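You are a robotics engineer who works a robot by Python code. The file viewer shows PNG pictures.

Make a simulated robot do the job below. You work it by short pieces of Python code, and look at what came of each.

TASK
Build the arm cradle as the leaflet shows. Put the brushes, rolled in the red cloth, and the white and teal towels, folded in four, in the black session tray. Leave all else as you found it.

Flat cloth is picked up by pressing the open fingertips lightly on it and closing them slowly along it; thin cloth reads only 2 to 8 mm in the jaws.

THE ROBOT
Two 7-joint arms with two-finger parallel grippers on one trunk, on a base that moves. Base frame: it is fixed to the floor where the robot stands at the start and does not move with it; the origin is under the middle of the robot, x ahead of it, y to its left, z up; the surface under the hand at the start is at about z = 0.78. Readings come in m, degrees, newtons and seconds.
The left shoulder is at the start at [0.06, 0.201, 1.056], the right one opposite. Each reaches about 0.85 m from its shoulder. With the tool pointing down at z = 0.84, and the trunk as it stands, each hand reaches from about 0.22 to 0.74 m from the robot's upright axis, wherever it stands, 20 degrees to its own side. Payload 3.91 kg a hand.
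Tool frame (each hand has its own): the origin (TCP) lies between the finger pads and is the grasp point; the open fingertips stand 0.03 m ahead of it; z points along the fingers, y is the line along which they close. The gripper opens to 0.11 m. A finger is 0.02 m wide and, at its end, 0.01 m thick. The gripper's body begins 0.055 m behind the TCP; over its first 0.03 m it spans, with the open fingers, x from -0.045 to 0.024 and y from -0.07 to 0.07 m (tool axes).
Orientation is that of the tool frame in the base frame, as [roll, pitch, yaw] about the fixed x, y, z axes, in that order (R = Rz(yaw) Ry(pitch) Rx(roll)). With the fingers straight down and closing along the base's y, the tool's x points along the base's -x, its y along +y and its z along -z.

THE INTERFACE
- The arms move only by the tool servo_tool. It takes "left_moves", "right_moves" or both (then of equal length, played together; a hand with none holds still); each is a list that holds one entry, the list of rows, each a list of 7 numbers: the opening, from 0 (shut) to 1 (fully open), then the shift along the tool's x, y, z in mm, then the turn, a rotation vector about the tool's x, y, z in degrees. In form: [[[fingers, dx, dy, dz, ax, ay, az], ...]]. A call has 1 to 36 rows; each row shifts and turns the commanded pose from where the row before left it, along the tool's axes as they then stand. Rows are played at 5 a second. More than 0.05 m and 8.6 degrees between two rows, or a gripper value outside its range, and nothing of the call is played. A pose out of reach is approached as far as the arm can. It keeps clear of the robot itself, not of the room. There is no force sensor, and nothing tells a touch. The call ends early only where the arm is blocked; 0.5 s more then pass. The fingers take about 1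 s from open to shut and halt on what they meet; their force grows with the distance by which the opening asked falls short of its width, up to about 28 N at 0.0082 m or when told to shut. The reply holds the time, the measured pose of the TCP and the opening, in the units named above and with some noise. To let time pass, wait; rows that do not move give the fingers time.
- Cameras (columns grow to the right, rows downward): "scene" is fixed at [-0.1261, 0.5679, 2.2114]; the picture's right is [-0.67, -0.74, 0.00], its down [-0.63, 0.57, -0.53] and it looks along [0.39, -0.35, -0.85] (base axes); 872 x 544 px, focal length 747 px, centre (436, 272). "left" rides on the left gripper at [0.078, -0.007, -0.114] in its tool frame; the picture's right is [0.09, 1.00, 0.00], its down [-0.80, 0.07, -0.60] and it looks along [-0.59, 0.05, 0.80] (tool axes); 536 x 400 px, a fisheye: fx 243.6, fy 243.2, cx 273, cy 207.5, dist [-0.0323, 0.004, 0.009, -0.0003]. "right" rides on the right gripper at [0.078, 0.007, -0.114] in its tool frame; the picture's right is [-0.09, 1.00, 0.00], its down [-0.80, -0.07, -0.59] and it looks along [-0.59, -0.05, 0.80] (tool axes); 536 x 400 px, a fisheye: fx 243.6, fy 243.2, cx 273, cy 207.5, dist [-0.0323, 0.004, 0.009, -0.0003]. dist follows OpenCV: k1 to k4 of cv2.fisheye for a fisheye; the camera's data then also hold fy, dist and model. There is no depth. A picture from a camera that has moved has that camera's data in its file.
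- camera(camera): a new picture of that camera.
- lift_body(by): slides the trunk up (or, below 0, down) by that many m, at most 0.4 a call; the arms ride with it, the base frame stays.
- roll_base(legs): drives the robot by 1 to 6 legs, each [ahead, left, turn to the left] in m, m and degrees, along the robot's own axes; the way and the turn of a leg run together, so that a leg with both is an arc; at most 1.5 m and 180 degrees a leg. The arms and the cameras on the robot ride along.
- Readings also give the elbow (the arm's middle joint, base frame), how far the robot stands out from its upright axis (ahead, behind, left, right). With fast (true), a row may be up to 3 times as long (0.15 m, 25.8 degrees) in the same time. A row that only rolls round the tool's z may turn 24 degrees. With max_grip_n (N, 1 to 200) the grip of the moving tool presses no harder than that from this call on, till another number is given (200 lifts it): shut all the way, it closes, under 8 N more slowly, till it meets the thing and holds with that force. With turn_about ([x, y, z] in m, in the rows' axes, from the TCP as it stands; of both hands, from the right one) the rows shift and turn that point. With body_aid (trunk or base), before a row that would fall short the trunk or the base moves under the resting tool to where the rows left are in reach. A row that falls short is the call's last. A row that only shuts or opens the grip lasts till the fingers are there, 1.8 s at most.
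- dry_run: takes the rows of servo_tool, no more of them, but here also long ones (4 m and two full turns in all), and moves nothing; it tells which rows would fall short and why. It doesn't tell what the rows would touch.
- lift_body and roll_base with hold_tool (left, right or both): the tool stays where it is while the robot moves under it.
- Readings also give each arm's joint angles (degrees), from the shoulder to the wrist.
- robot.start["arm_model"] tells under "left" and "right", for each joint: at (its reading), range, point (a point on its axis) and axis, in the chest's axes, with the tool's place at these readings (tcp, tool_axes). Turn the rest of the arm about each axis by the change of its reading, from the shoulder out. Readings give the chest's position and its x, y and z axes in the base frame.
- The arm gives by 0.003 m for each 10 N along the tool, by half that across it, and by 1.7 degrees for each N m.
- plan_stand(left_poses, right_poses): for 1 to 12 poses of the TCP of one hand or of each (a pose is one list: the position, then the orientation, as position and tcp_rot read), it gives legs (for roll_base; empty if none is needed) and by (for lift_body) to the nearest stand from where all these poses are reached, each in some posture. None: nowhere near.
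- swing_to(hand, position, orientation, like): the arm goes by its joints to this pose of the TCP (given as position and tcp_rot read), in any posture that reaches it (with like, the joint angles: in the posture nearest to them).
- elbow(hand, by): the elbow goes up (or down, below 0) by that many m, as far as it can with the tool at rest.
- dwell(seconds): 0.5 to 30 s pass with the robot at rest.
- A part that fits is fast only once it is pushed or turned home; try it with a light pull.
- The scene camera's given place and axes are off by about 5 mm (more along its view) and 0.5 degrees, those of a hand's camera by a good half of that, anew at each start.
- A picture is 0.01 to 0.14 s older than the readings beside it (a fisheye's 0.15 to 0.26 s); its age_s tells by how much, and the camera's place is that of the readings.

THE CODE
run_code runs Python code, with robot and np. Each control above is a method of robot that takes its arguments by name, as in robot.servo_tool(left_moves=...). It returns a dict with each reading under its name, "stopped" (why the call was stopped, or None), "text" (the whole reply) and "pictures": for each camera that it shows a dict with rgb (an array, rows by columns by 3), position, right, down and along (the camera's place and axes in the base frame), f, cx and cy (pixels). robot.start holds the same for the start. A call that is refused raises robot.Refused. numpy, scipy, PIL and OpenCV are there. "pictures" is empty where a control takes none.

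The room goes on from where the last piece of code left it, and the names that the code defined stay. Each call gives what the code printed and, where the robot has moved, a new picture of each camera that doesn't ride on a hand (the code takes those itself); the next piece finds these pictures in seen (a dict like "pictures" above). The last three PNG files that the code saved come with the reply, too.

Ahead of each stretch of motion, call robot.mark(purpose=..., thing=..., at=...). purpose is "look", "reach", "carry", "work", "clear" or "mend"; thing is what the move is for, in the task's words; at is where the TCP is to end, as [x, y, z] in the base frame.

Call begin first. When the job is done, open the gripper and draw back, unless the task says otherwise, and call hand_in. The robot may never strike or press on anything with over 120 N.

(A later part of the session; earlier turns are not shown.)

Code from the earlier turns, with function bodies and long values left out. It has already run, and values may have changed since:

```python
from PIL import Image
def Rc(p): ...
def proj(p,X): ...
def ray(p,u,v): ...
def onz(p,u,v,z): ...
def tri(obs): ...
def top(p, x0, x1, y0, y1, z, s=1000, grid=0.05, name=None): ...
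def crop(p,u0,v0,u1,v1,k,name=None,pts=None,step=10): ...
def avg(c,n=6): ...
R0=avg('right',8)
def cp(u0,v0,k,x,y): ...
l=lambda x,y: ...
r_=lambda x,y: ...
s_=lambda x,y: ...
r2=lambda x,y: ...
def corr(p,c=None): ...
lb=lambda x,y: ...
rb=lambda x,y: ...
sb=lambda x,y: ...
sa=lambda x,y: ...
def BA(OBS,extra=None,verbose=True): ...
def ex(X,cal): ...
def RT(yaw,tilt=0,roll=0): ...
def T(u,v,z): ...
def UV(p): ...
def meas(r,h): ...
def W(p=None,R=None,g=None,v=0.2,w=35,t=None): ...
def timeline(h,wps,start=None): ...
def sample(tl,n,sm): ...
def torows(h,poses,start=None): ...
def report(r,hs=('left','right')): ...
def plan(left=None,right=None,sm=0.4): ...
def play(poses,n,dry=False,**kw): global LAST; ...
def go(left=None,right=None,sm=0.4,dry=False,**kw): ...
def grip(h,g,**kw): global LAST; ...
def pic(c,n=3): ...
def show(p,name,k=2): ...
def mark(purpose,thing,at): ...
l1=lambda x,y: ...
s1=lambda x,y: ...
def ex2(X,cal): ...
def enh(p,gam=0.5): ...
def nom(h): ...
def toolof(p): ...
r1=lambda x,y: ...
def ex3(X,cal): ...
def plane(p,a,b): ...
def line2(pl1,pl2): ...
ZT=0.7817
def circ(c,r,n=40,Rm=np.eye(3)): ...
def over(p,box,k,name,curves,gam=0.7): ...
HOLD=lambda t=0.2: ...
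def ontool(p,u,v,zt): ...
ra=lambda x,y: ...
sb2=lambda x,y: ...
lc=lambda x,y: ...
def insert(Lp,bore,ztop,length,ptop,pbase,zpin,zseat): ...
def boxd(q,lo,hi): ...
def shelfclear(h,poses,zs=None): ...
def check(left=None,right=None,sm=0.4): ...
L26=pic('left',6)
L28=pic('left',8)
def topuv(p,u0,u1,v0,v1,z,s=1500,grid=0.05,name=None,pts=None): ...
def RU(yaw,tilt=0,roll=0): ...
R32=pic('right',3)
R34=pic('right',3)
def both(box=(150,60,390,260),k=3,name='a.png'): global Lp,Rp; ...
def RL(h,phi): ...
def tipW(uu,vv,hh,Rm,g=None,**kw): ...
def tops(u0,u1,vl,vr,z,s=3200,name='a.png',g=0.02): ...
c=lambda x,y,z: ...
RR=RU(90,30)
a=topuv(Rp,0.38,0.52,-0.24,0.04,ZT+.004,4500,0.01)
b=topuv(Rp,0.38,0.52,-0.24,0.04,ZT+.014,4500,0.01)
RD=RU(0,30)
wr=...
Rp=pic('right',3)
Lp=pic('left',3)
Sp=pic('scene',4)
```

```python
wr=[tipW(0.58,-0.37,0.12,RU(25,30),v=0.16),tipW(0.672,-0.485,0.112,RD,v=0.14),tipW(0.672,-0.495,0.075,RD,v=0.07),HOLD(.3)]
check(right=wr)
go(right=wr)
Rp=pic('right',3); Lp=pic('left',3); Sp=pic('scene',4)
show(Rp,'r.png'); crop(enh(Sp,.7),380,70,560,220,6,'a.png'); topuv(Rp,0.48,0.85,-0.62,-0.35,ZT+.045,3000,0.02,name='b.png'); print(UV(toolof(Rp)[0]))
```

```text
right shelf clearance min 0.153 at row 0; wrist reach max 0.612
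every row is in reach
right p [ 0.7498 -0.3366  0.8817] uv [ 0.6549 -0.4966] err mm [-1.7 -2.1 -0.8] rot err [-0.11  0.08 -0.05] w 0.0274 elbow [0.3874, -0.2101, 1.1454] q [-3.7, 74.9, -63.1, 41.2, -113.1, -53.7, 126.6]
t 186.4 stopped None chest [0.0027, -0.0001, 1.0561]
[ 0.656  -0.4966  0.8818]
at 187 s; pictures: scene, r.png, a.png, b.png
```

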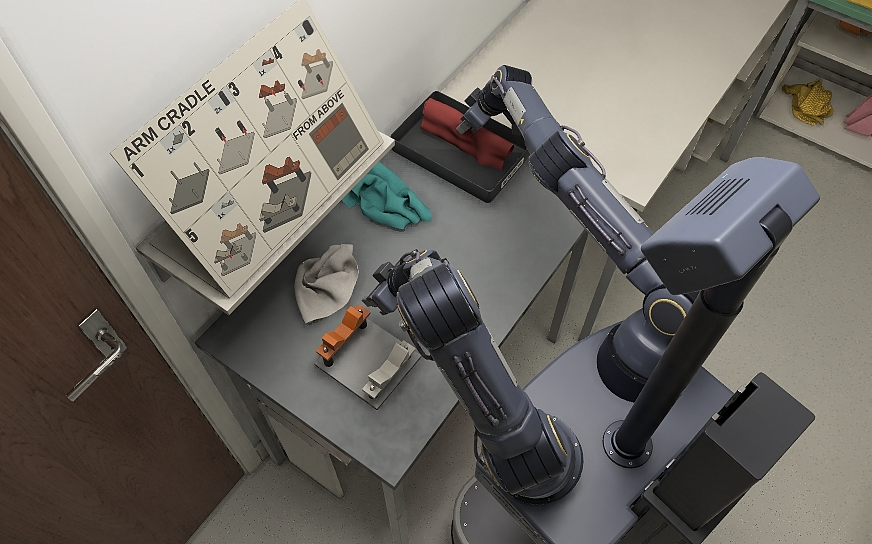

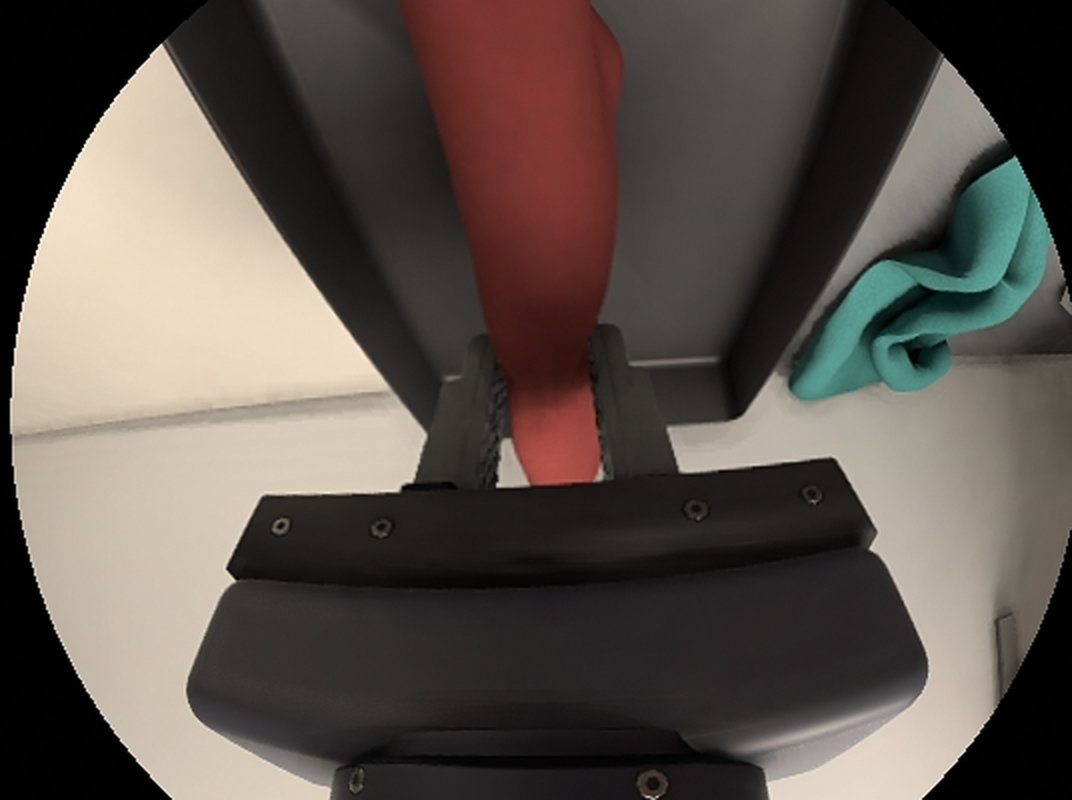

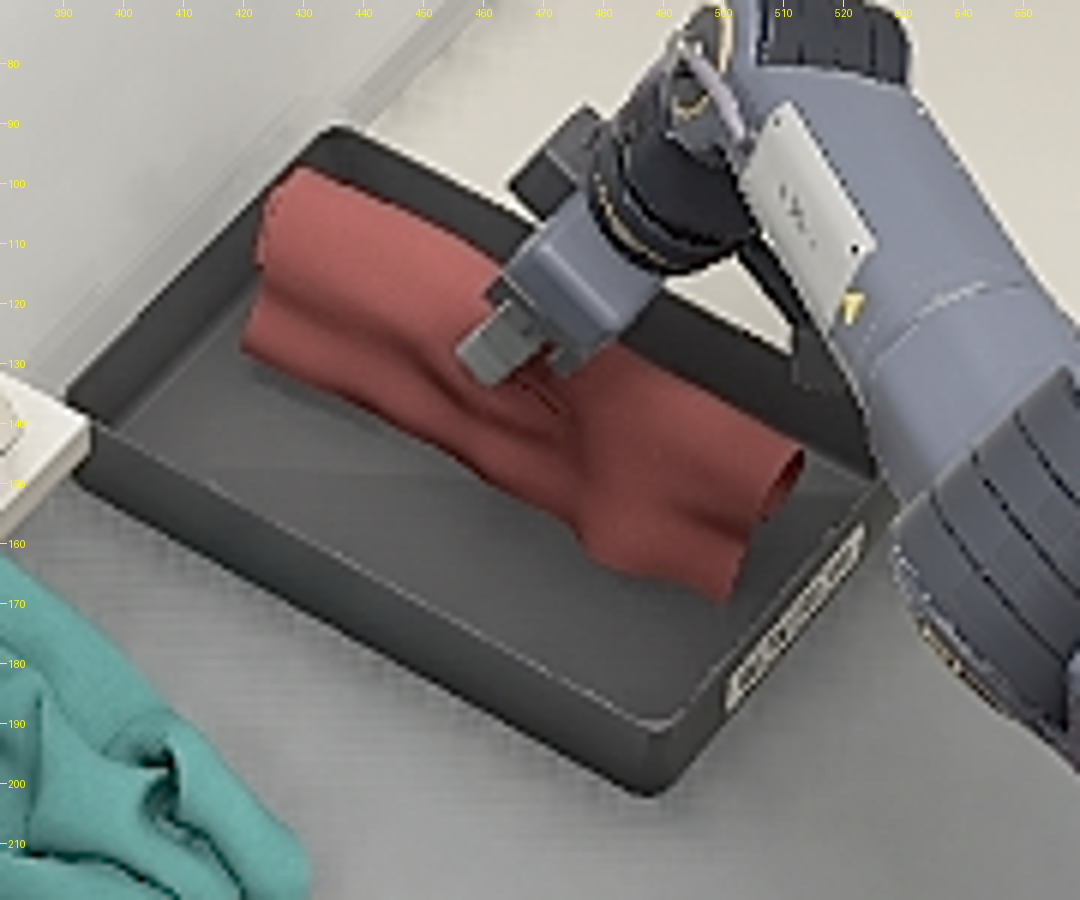

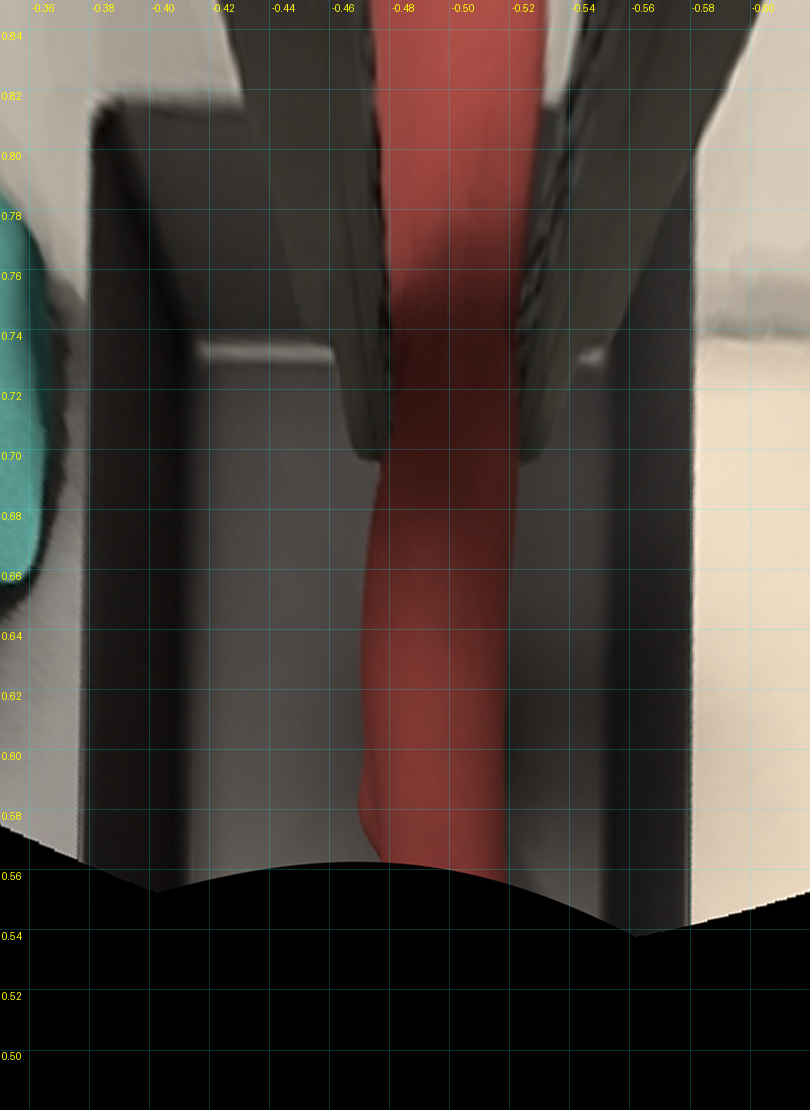

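```python
wr=[tipW(0.672,-0.490,0.058,RD,v=0.05),tipW(0.672,-0.445,0.028,RD,v=0.05),tipW(0.672,-0.417,0.0135,RD,v=0.04),HOLD(.3)]
go(right=wr)
Rp=pic('right',3); Sp=pic('scene',4)
show(Rp,'r.png'); crop(enh(Sp,.7),380,70,560,220,6,'a.png')
```

```text
right p [ 0.7334 -0.2599  0.8208] uv [ 0.6561 -0.4182] err mm [-0.6 -1.4 -0.2] rot err [-0.21  0.16  0.  ] w 0.0275 elbow [0.3814, -0.1571, 1.1462] q [-12.6, 79.0, -59.5, 53.8, -108.5, -42.6, 122.5]
t 189.7 stopped None chest [0.0025, 0.0001, 1.0561]
at 190 s; pictures: scene, r.png, a.png
```

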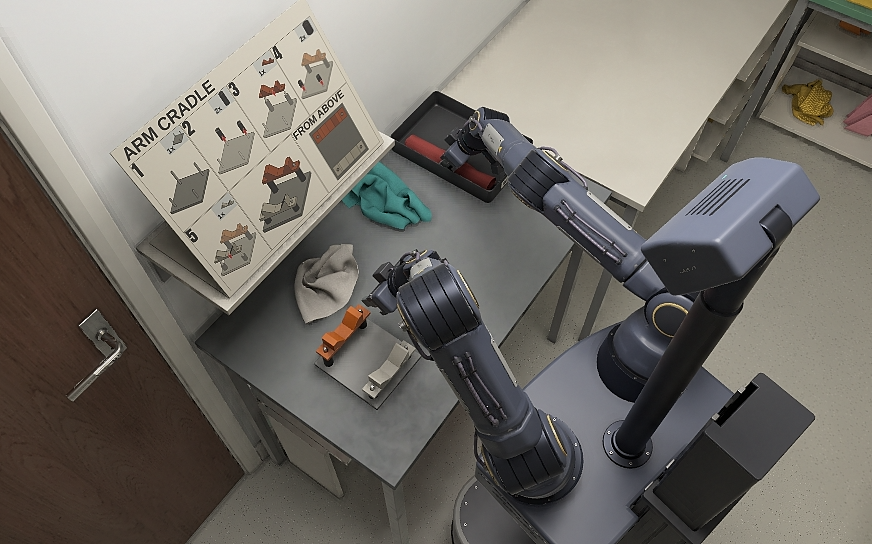

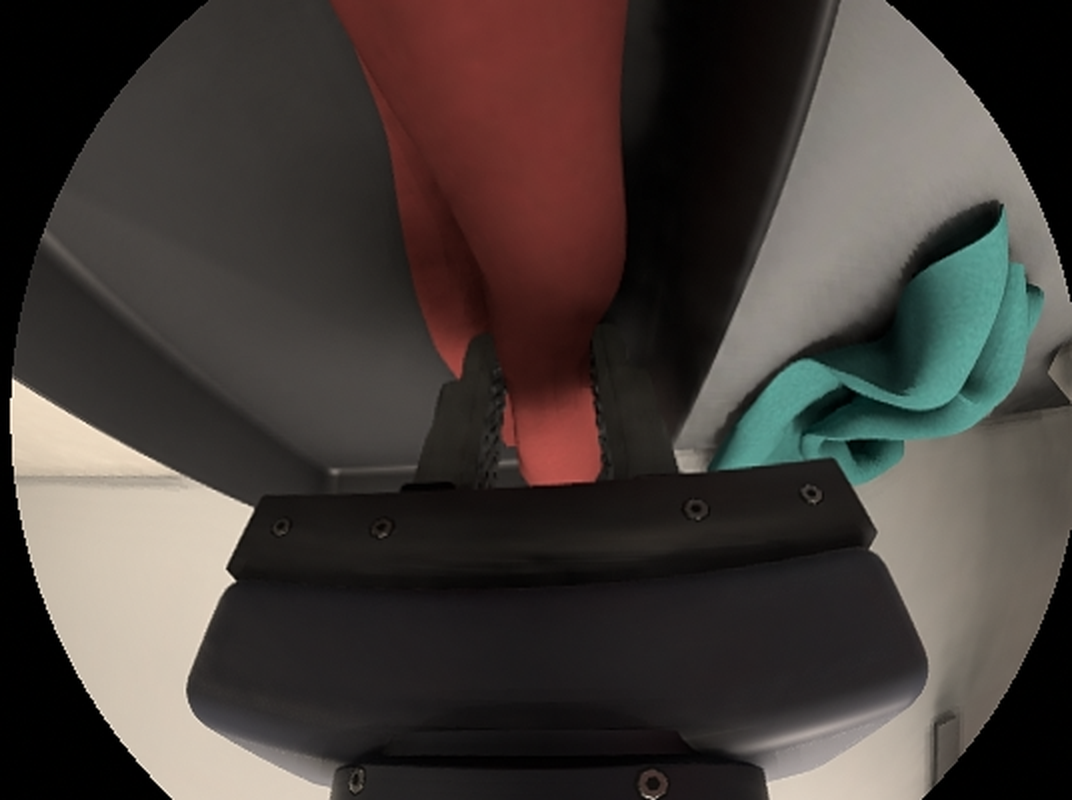

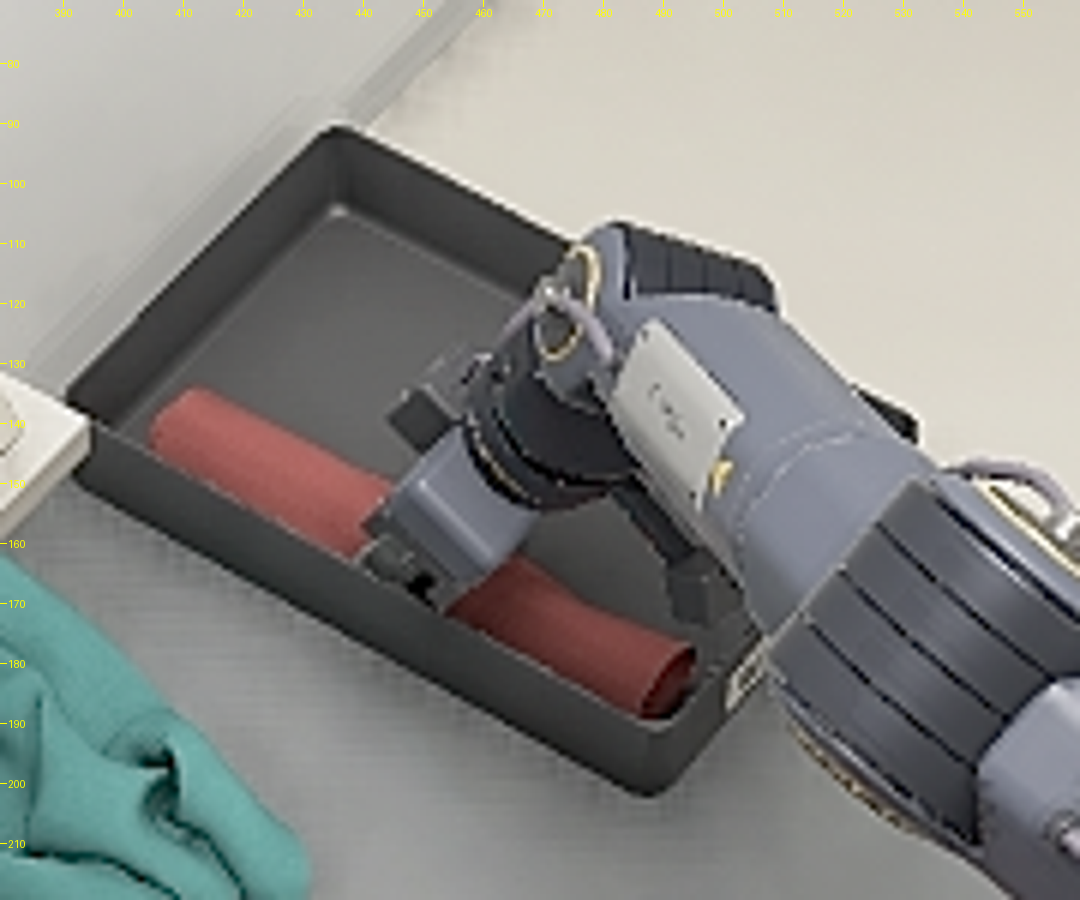

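```python
mark('clear','brush roll',T(0.60,-0.41,0.92))
go(right=[tipW(0.672,-0.420,0.0125,RD,0.39,t=0.6),HOLD(.3)],sm=0.2,max_grip_n=200)
go(right=[tipW(0.66,-0.422,0.06,RD,v=0.08),tipW(0.59,-0.40,0.12,RD,v=0.14),HOLD(.2)])
Rp=pic('right',4); Sp=pic('scene',8); Lw=pic('left',8); Sw=Sp
crop(enh(Rp,.7),100,0,536,260,3,'r.png'); crop(enh(Sp,.7),285,235,370,330,12,'a.png'); crop(enh(Lw,.8),180,95,330,195,10,'l.png')
```

```text
right p [ 0.7358 -0.2614  0.8208] uv [ 0.6581 -0.4202] err mm [1.2 0.  0.8] rot err [-0.13  0.18 -0.15] w 0.0424 elbow [0.3848, -0.1567, 1.139] q [-12.0, 79.1, -59.6, 53.1, -108.6, -43.0, 122.7]
t 191.7 stopped None chest [0.0026, 0.0001, 1.0561]
right p [ 0.6486 -0.2605  0.9259] uv [ 0.5734 -0.3997] err mm [-1.6 -0.1 -1.6] rot err [-0.13  0.18 -0.05] w 0.0424 elbow [0.3235, -0.1364, 1.2601] q [-26.7, 59.8, -62.7, 80.3, -112.1, -42.8, 113.8]
t 193.9 stopped None chest [0.0023, 0.0002, 1.0556]
at 194 s; pictures: scene, r.png, a.png, l.png
```

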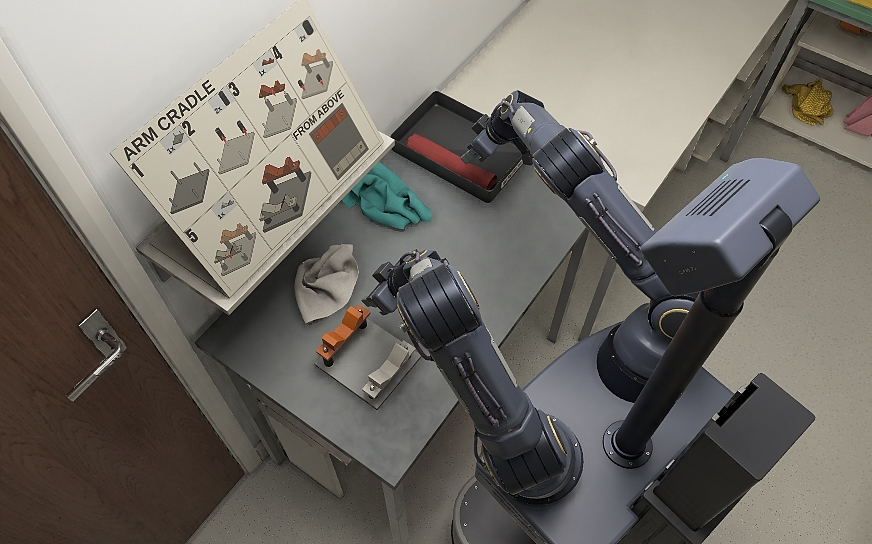

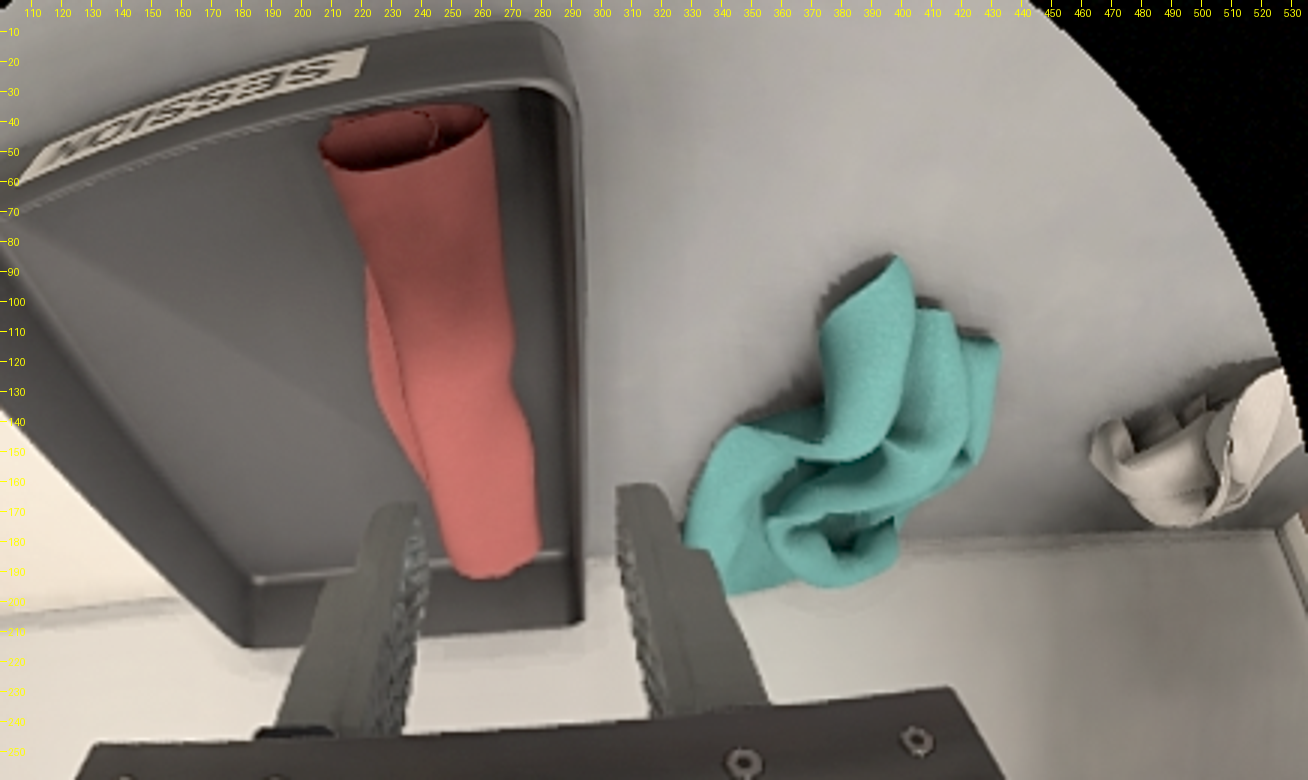

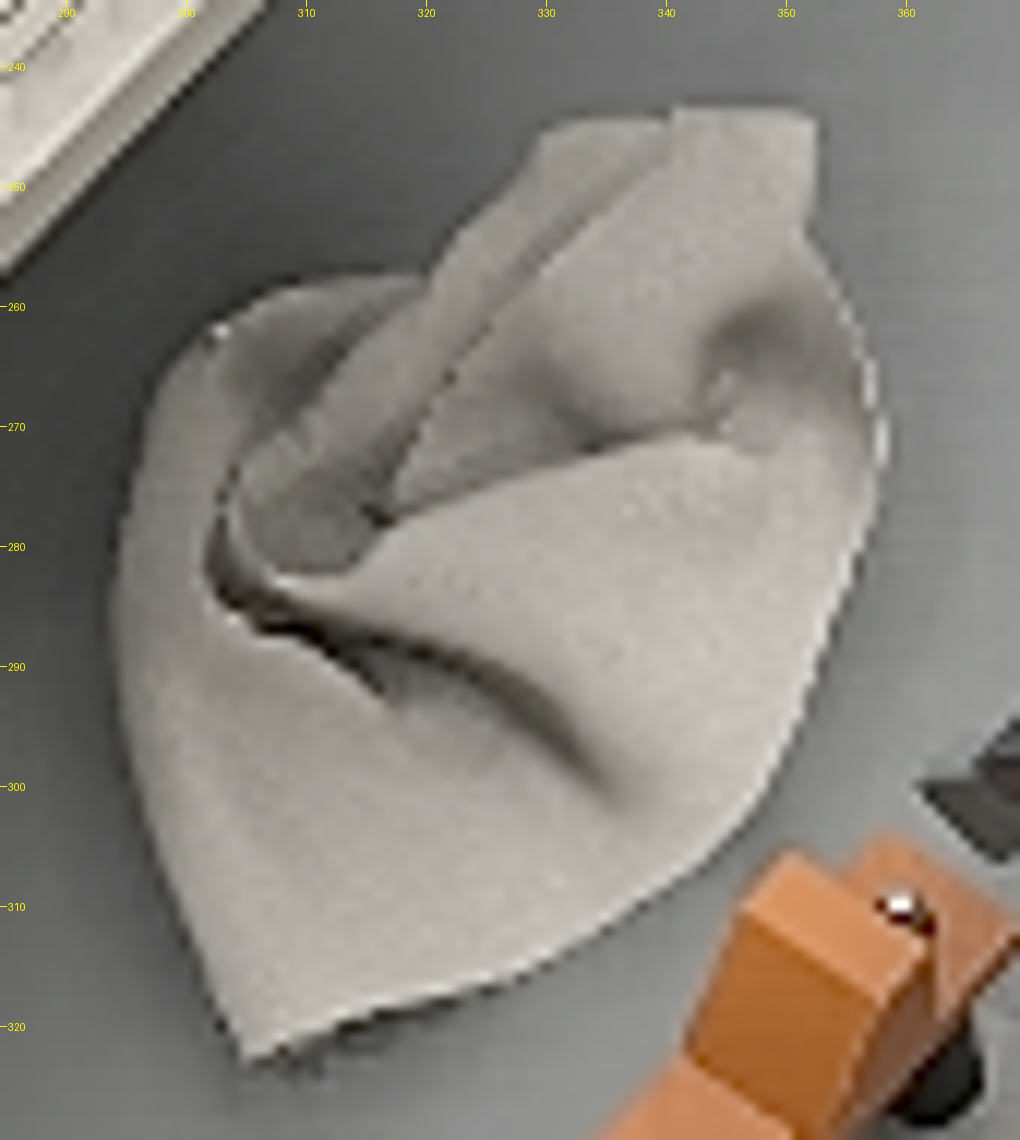

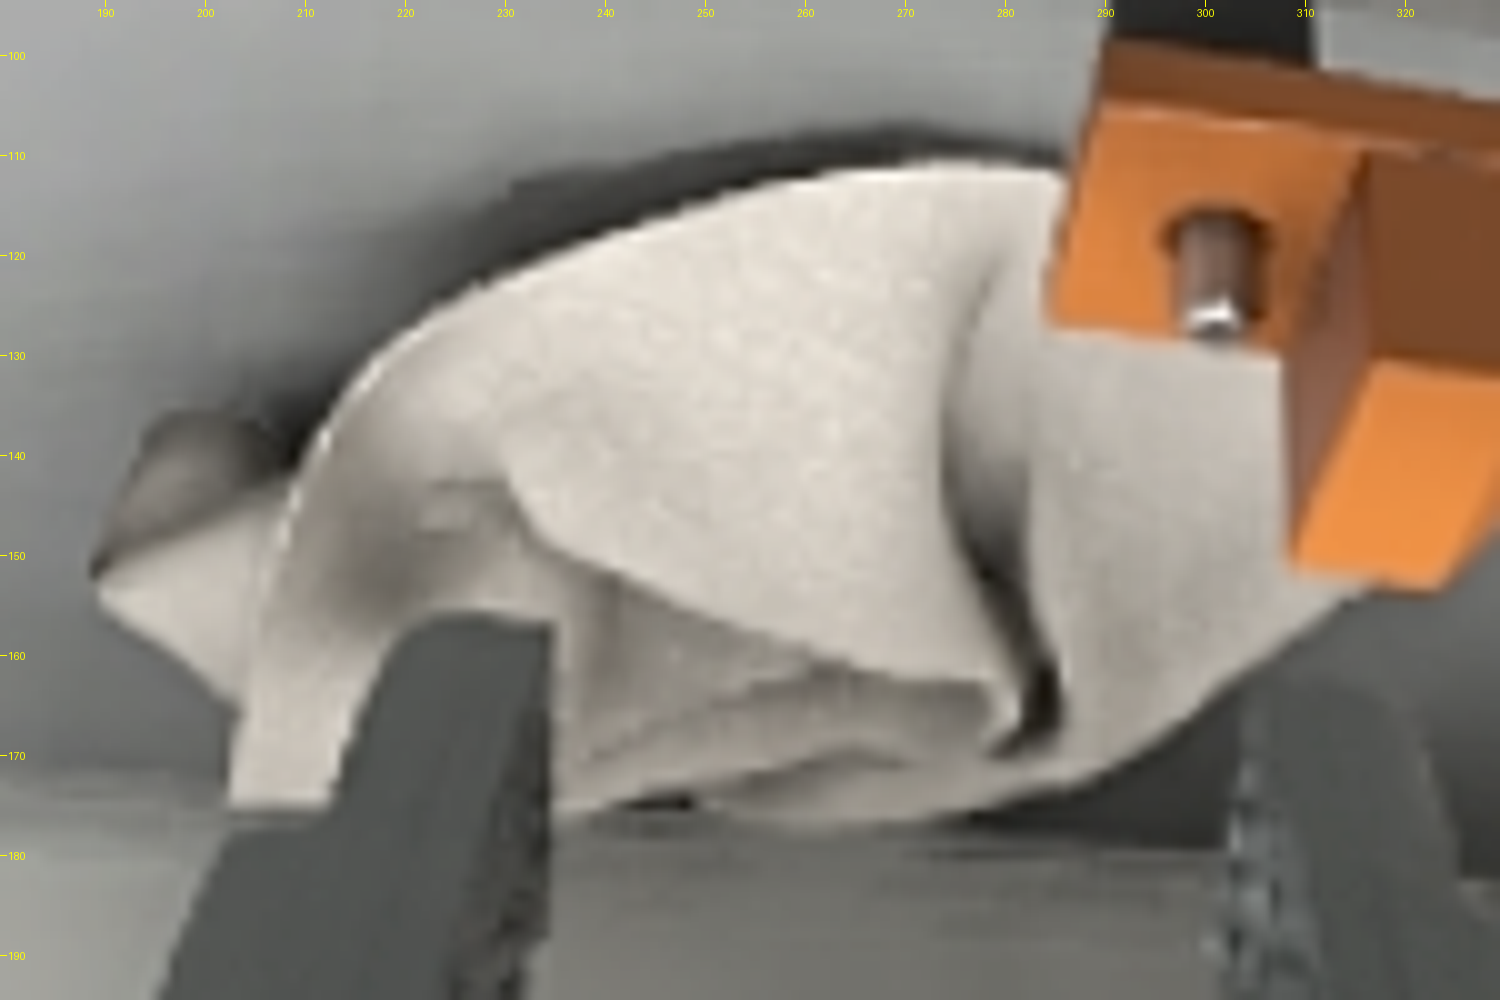

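```python
Rw=Rp
sw=lambda x,y:(corr(Sw),)+cp(285,235,12,x,y)
lw=lambda x,y:(corr(Lw),)+cp(180,95,10,x,y)
for n,o in dict(B=[sw(672,107),lw(230,805)],B2=[sw(815,120),lw(95,590)],B3=[sw(545,125),lw(230,805)],A=[sw(245,1062),(corr(R0),)+cp(380,130,7,596,277)],fold=[sw(240,570),lw(1040,720)],dim=[sw(720,400),lw(450,520)]).items():
    Q,e=tri(o); print(n,UV(Q),e)
QB=tri([sw(672,107),lw(230,805)])[0]
R32=dict(R32)
a=crop(enh(corr(Rw),.7),450,105,536,185,8,pts=[QB]); b=crop(enh(corr(R34),.7),20,200,130,320,5,pts=[QB]); 
a.save('a.png'); b.save('b.png')
```

```text
B [ 0.6996 -0.0579  0.8461] [array([ 0.1, -0.2]), array([ 0.3, -0.1])]
B2 [ 0.6904 -0.0832  0.8172] [array([-0.2,  0.2]), array([-0.4,  0.1])]
B3 [ 0.725  -0.0571  0.8313] [array([ 2.3, -3.1]), array([ 5.4, -1.5])]
A [0.6604 0.1227 0.7925] [array([-0.1, -0.1]), array([-0. , -0.1])]
fold [0.7136 0.0557 0.8177] [array([-0.2,  0.9]), array([-1.1,  0.6])]
dim [ 0.6665 -0.026   0.8173] [array([ 0.2, -0.4]), array([ 0.6, -0.3])]
at 194 s; pictures: a.png, b.png
```

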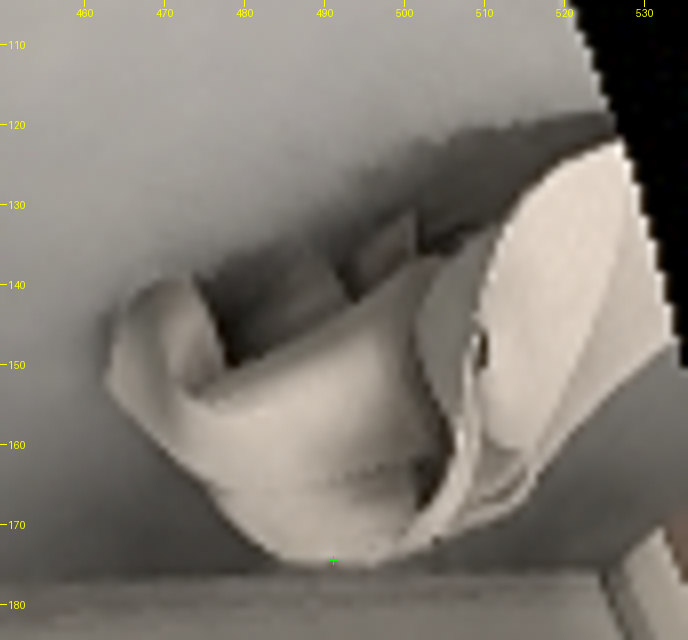

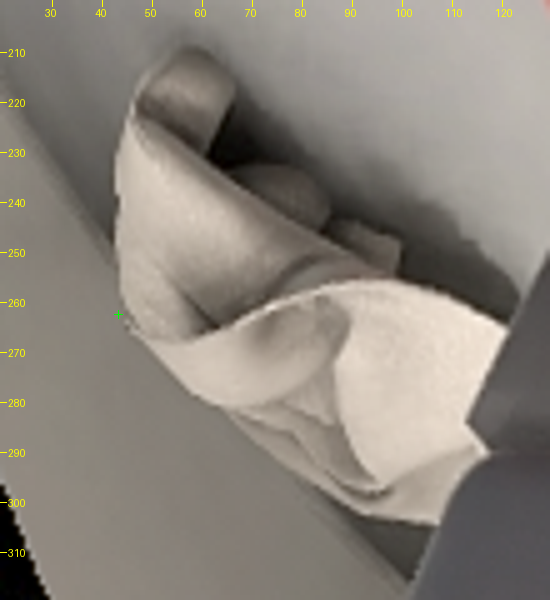

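```python
wl=[W(T(0.60,0.085,0.925),RU(3,30),0.43,v=0.13),W(T(0.652,0.10,0.872),RU(8,20),v=0.1),W(T(0.660,0.104,0.845),RU(10,11),v=0.07),HOLD(.3)]
check(left=wl+[W(T(0.664,0.104,0.811),RU(10,6))])
```

```text
left shelf clearance min 0.013 at row 10; wrist reach max 0.547
every row is in reach
at 194 s; pictures: scene
```

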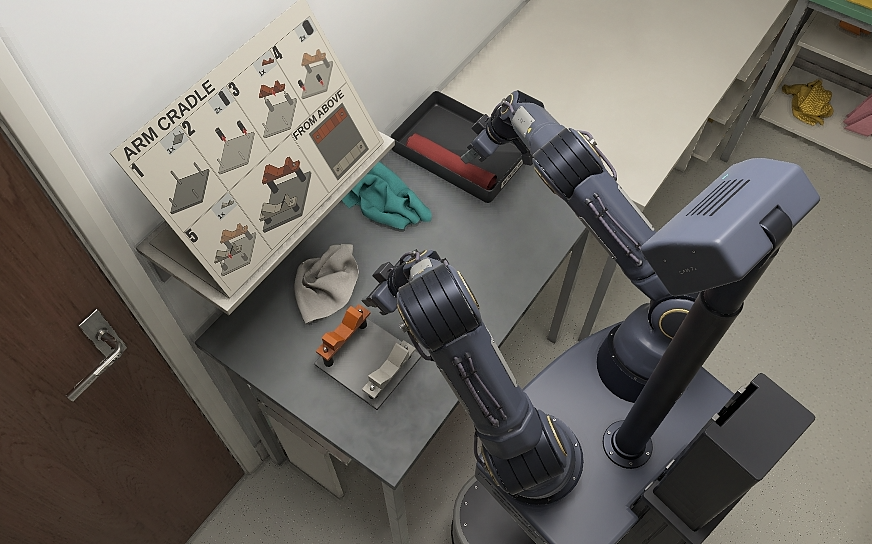

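```python
wl=[W(T(0.595,0.085,0.925),RU(3,33),0.43,v=0.13),W(T(0.648,0.10,0.872),RU(8,27),v=0.1),W(T(0.656,0.104,0.84),RU(10,17),v=0.07),HOLD(.3)]
check(left=wl+[W(T(0.662,0.104,0.824),RU(10,10)),W(T(0.664,0.104,0.811),RU(10,6))])
mark('reach','white towel',T(0.664,0.104,0.811))
go(left=wl)
Lp=pic('left',6); print(UV(toolof(Lp)[0]))
crop(enh(Lp,.7),130,60,400,250,5,'l.png'); topuv(Lp,0.6,0.78,-0.02,0.17,ZT+.008,5000,0.01,name='a.png')
```

```text
left shelf clearance min 0.022 at row 14; wrist reach max 0.547
every row is in reach
left p [0.615  0.2481 0.8417] uv [0.655  0.1034] err mm [-0.8 -0.8  1.7] rot err [0.09 0.04 0.33] w 0.0475 elbow [0.3256, 0.3033, 1.2367] q [7.2, 53.0, 6.5, 79.9, -51.1, 39.7, 54.6]
t 196.8 stopped None chest [0.003, 0.0001, 1.0561]
[0.6549 0.1041 0.8414]
at 197 s; pictures: scene, l.png, a.png
```

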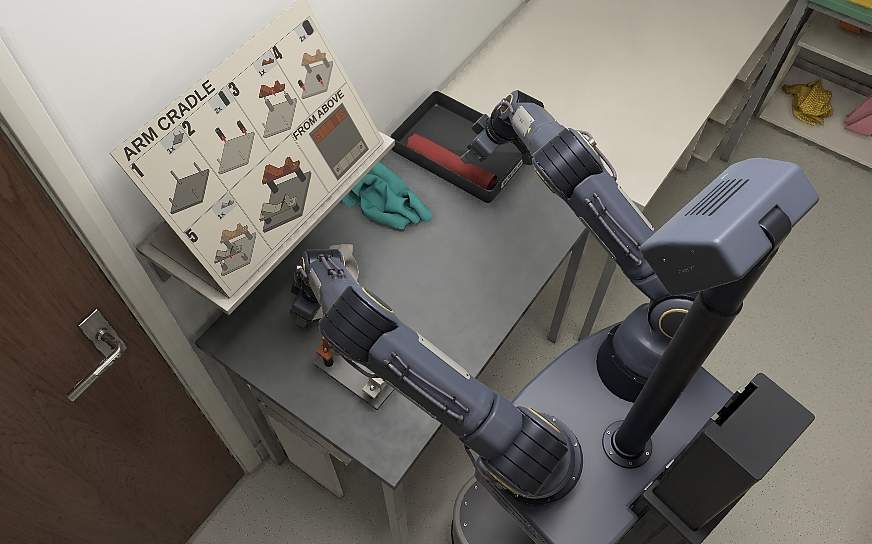

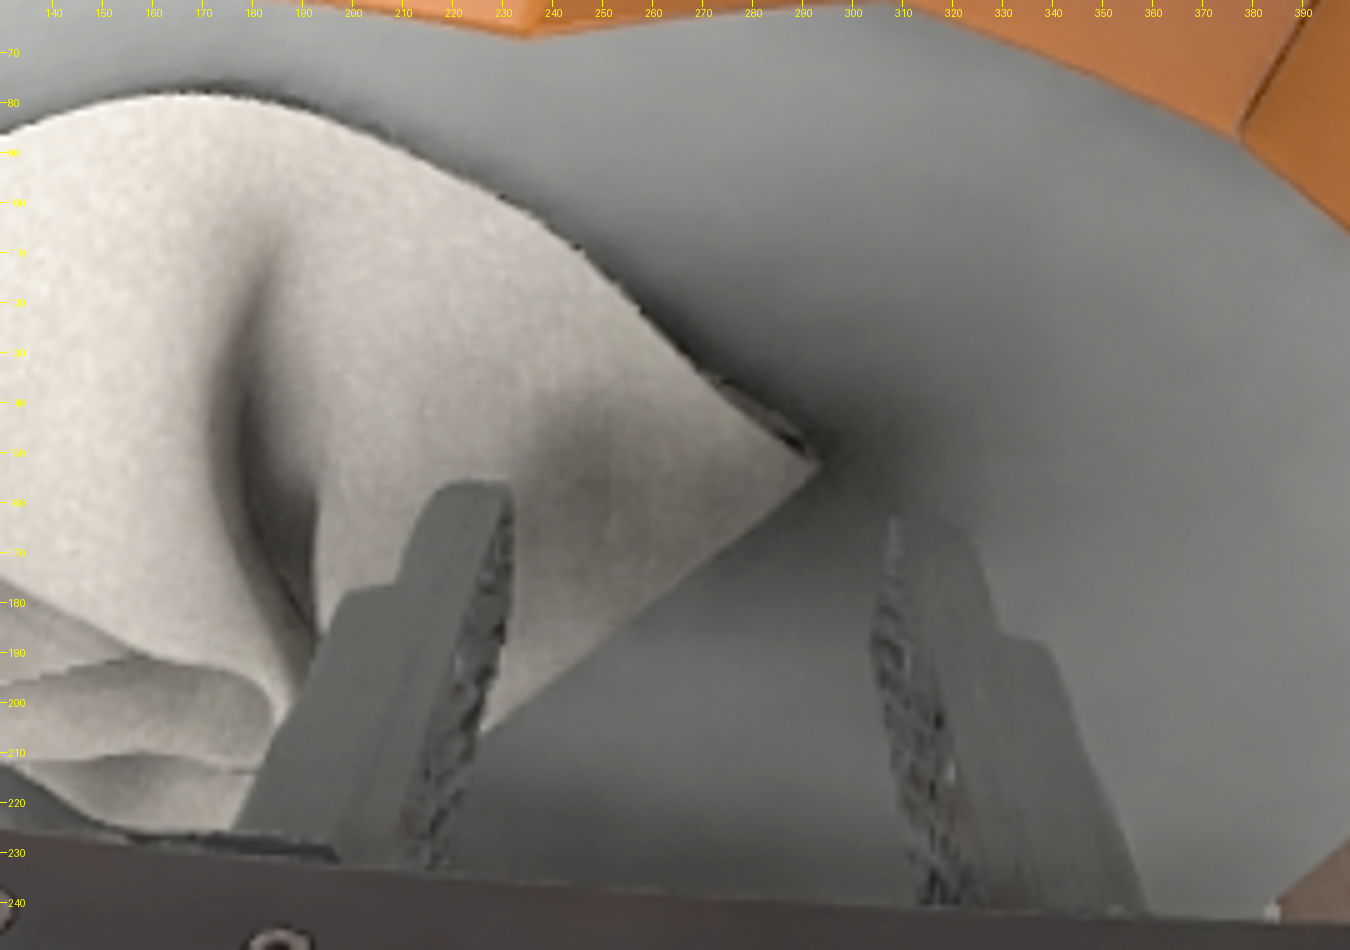

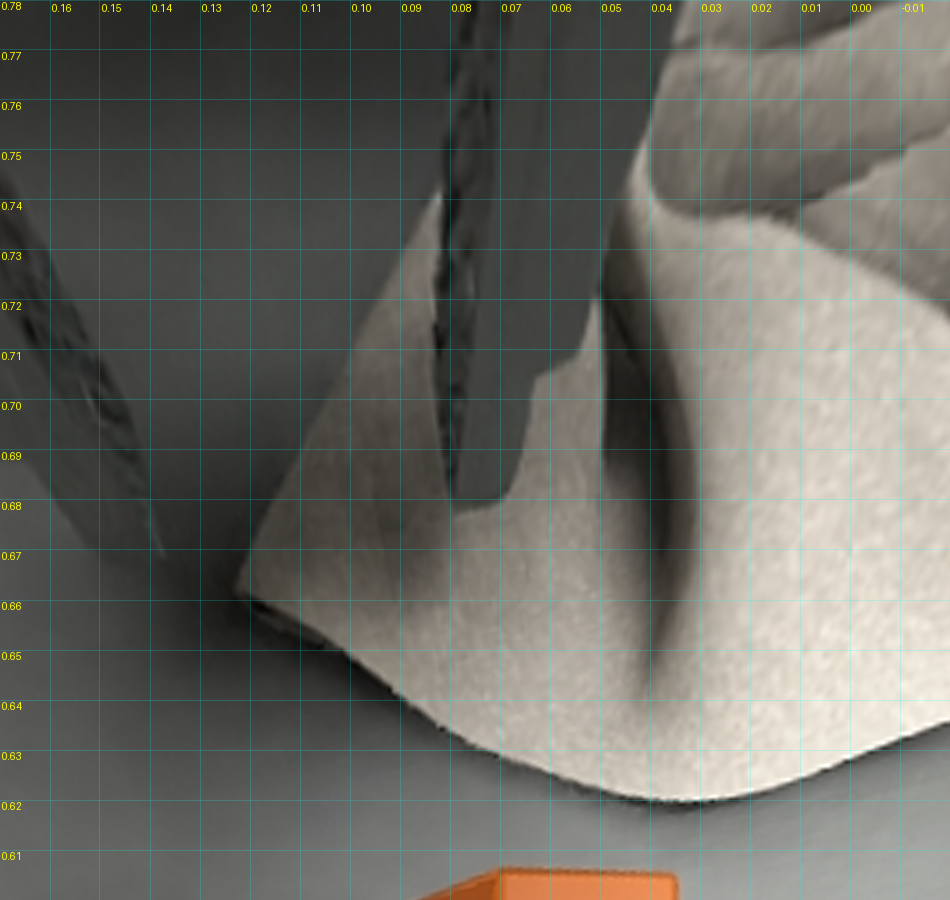

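```python
LA=pic('left',10)
a=crop(enh(LA,.5),255,120,305,165,12,step=5); b=crop(enh(L28,.6),445,132,475,162,18,step=5); c=crop(enh(Sw,.5),298,308,325,335,20,step=5)
Image.fromarray(np.hstack([np.array(a),np.array(b),np.array(c)])).save('a.png')
crop(enh(L26,.6),195,200,255,245,14,'b.png')
```

```text
at 197 s; pictures: a.png, b.png
```

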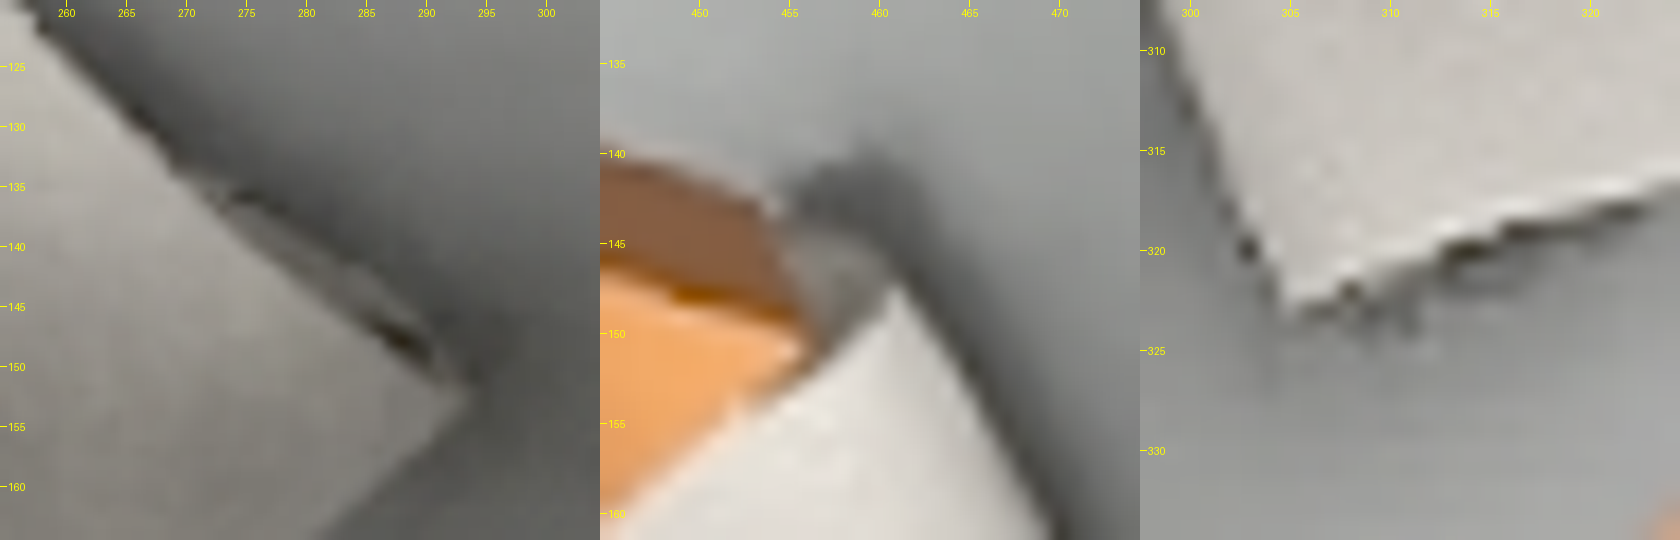

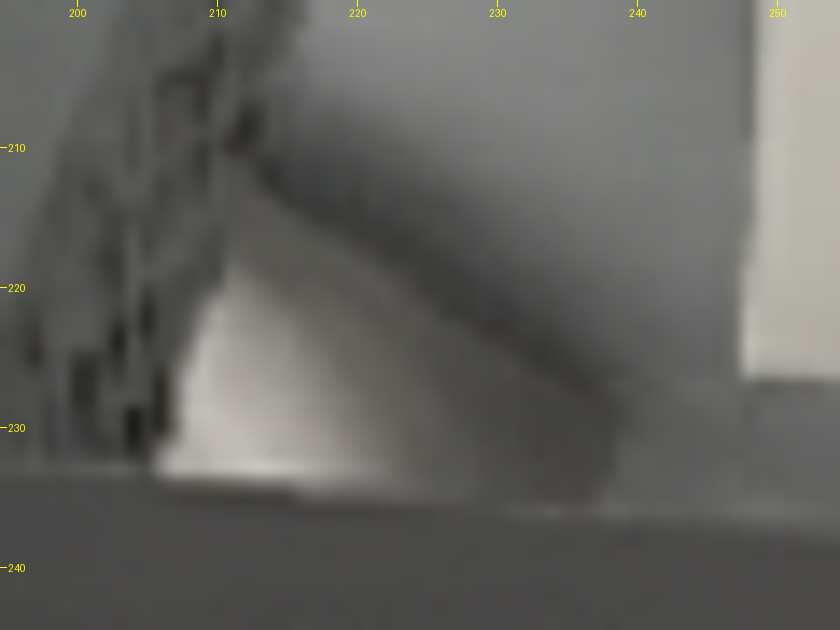

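```python
RA=RU(10,6)
go(left=[W(T(0.662,0.104,0.826),RU(10,10),v=0.05),W(T(0.665,0.104,0.8135),RA,v=0.04)],sm=0.3)
r=go(left=[W(T(0.666,0.098,0.8135),g=0.0,t=1.4),HOLD(.4)],sm=0.2,max_grip_n=15)
Lp=pic('left',3); crop(enh(Lp,.7),130,60,400,250,5,'l.png')
```

```text
left p [0.6233 0.2496 0.8143] uv [0.6635 0.103 ] err mm [-1.3 -1.3  0.8] rot err [-0.13  0.05  0.09] w 0.0475 elbow [0.3509, 0.3142, 1.1892] q [11.8, 60.9, 12.5, 66.6, -42.5, 52.3, 42.2]
t 198.1 stopped None chest [0.0031, 0.0001, 1.0561]
left p [0.6245 0.2445 0.8147] uv [0.6635 0.0978] err mm [-2.4 -0.8  1.2] rot err [-0.08  0.18  0.1 ] w 0.0027 elbow [0.3534, 0.3113, 1.1889] q [11.1, 61.4, 12.4, 66.0, -42.3, 52.8, 42.4]
t 211.9 stopped None chest [0.0031, 0.0001, 1.0561]
at 212 s; pictures: scene, l.png
```

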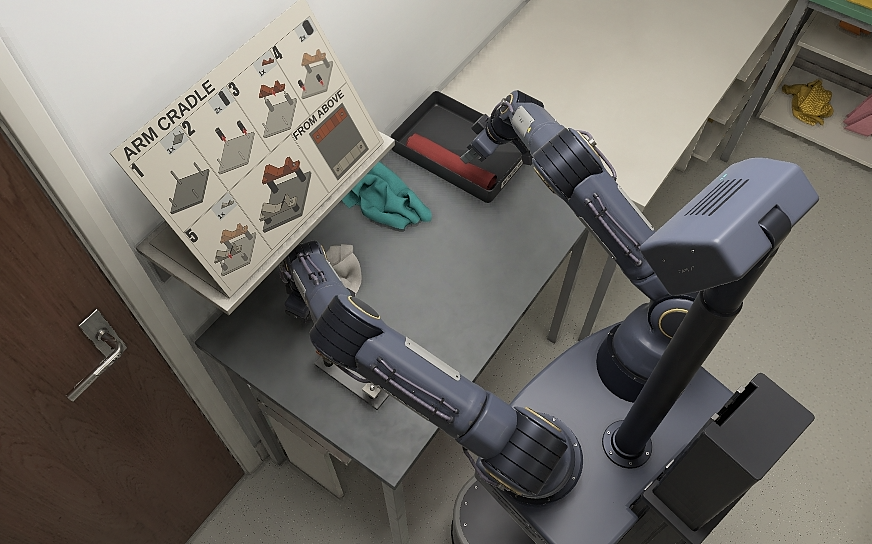

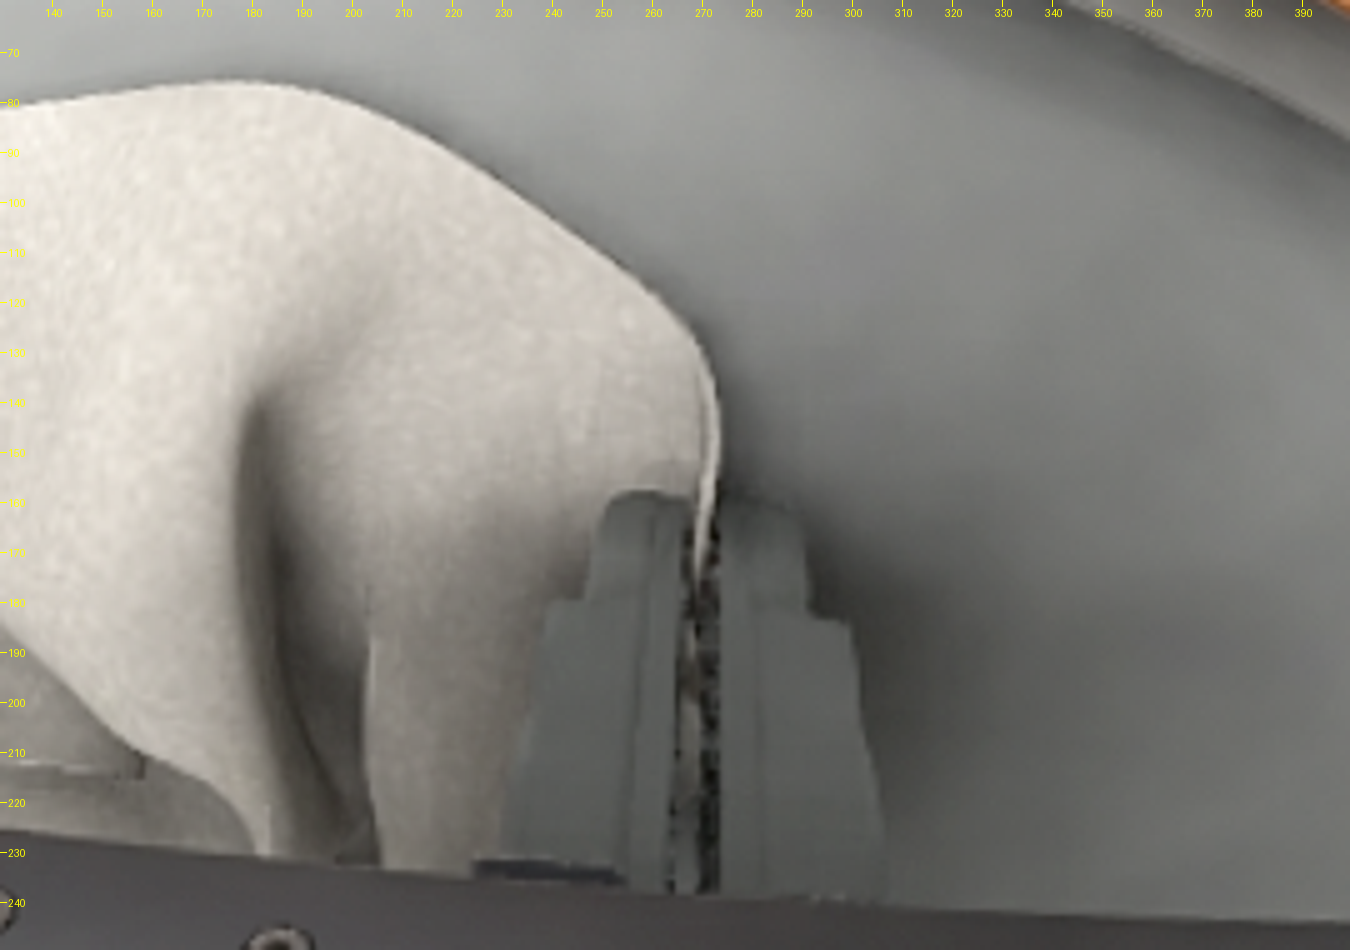

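```python
wl=[W(T(0.66,0.096,0.838),RU(8,16),v=0.08),W(T(0.652,0.06,0.882),RU(0,33),v=0.1),W(T(0.65,-0.07,0.888),RU(-10,36),v=0.12),W(T(0.57,-0.125,0.93),RU(-20,32),v=0.14),W(T(0.47,-0.13,1.03),RU(-30,22),v=0.16),W(T(0.44,-0.11,1.17),RU(-35,14),v=0.16),HOLD(.6)]
wr=[HOLD(1.5),W(T(0.50,-0.42,0.95),RU(35,45),0.6,v=0.1),W(T(0.41,-0.37,0.97),RU(75,60),v=0.1)]
check(left=wl,right=wr)
```

```text
left shelf clearance min 0.021 at row 0; wrist reach max 0.543
right shelf clearance min 0.182 at row 0; wrist reach max 0.500
every row is in reach
at 212 s; pictures: scene
```

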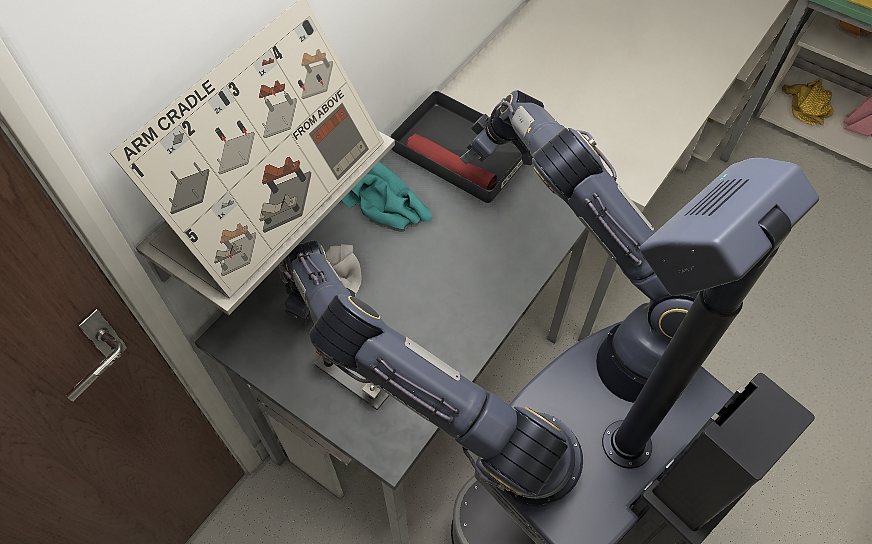

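```python
mark('carry','white towel',T(0.44,-0.11,1.17))
go(left=wl,right=wr)
Lp=pic('left',4); Rp=pic('right',4); Sp=pic('scene',4)
show(Lp,'l.png'); show(Rp,'r.png')
```

```text
left p [ 0.4531 -0.01    1.1713] uv [ 0.4392 -0.1117] err mm [-0.4 -1.8  1.3] rot err [ 0.  0. -0.] w 0.0026 elbow [0.2054, 0.2539, 1.3574] q [-20.9, 27.7, 28.6, 78.1, -32.9, 80.5, 29.1]
right p [ 0.4823 -0.2697  0.9701] uv [ 0.4093 -0.3713] err mm [-0.4 -1.4  0.1] rot err [0.1  0.1  0.07] w 0.0667 elbow [0.2903, -0.3002, 1.2797] q [3.3, 43.8, -40.1, 84.6, -123.6, -93.7, 36.5]
t 217.6 stopped None chest [0.0013, -0.0004, 1.0555]
at 220 s; pictures: scene, l.png, r.png
```

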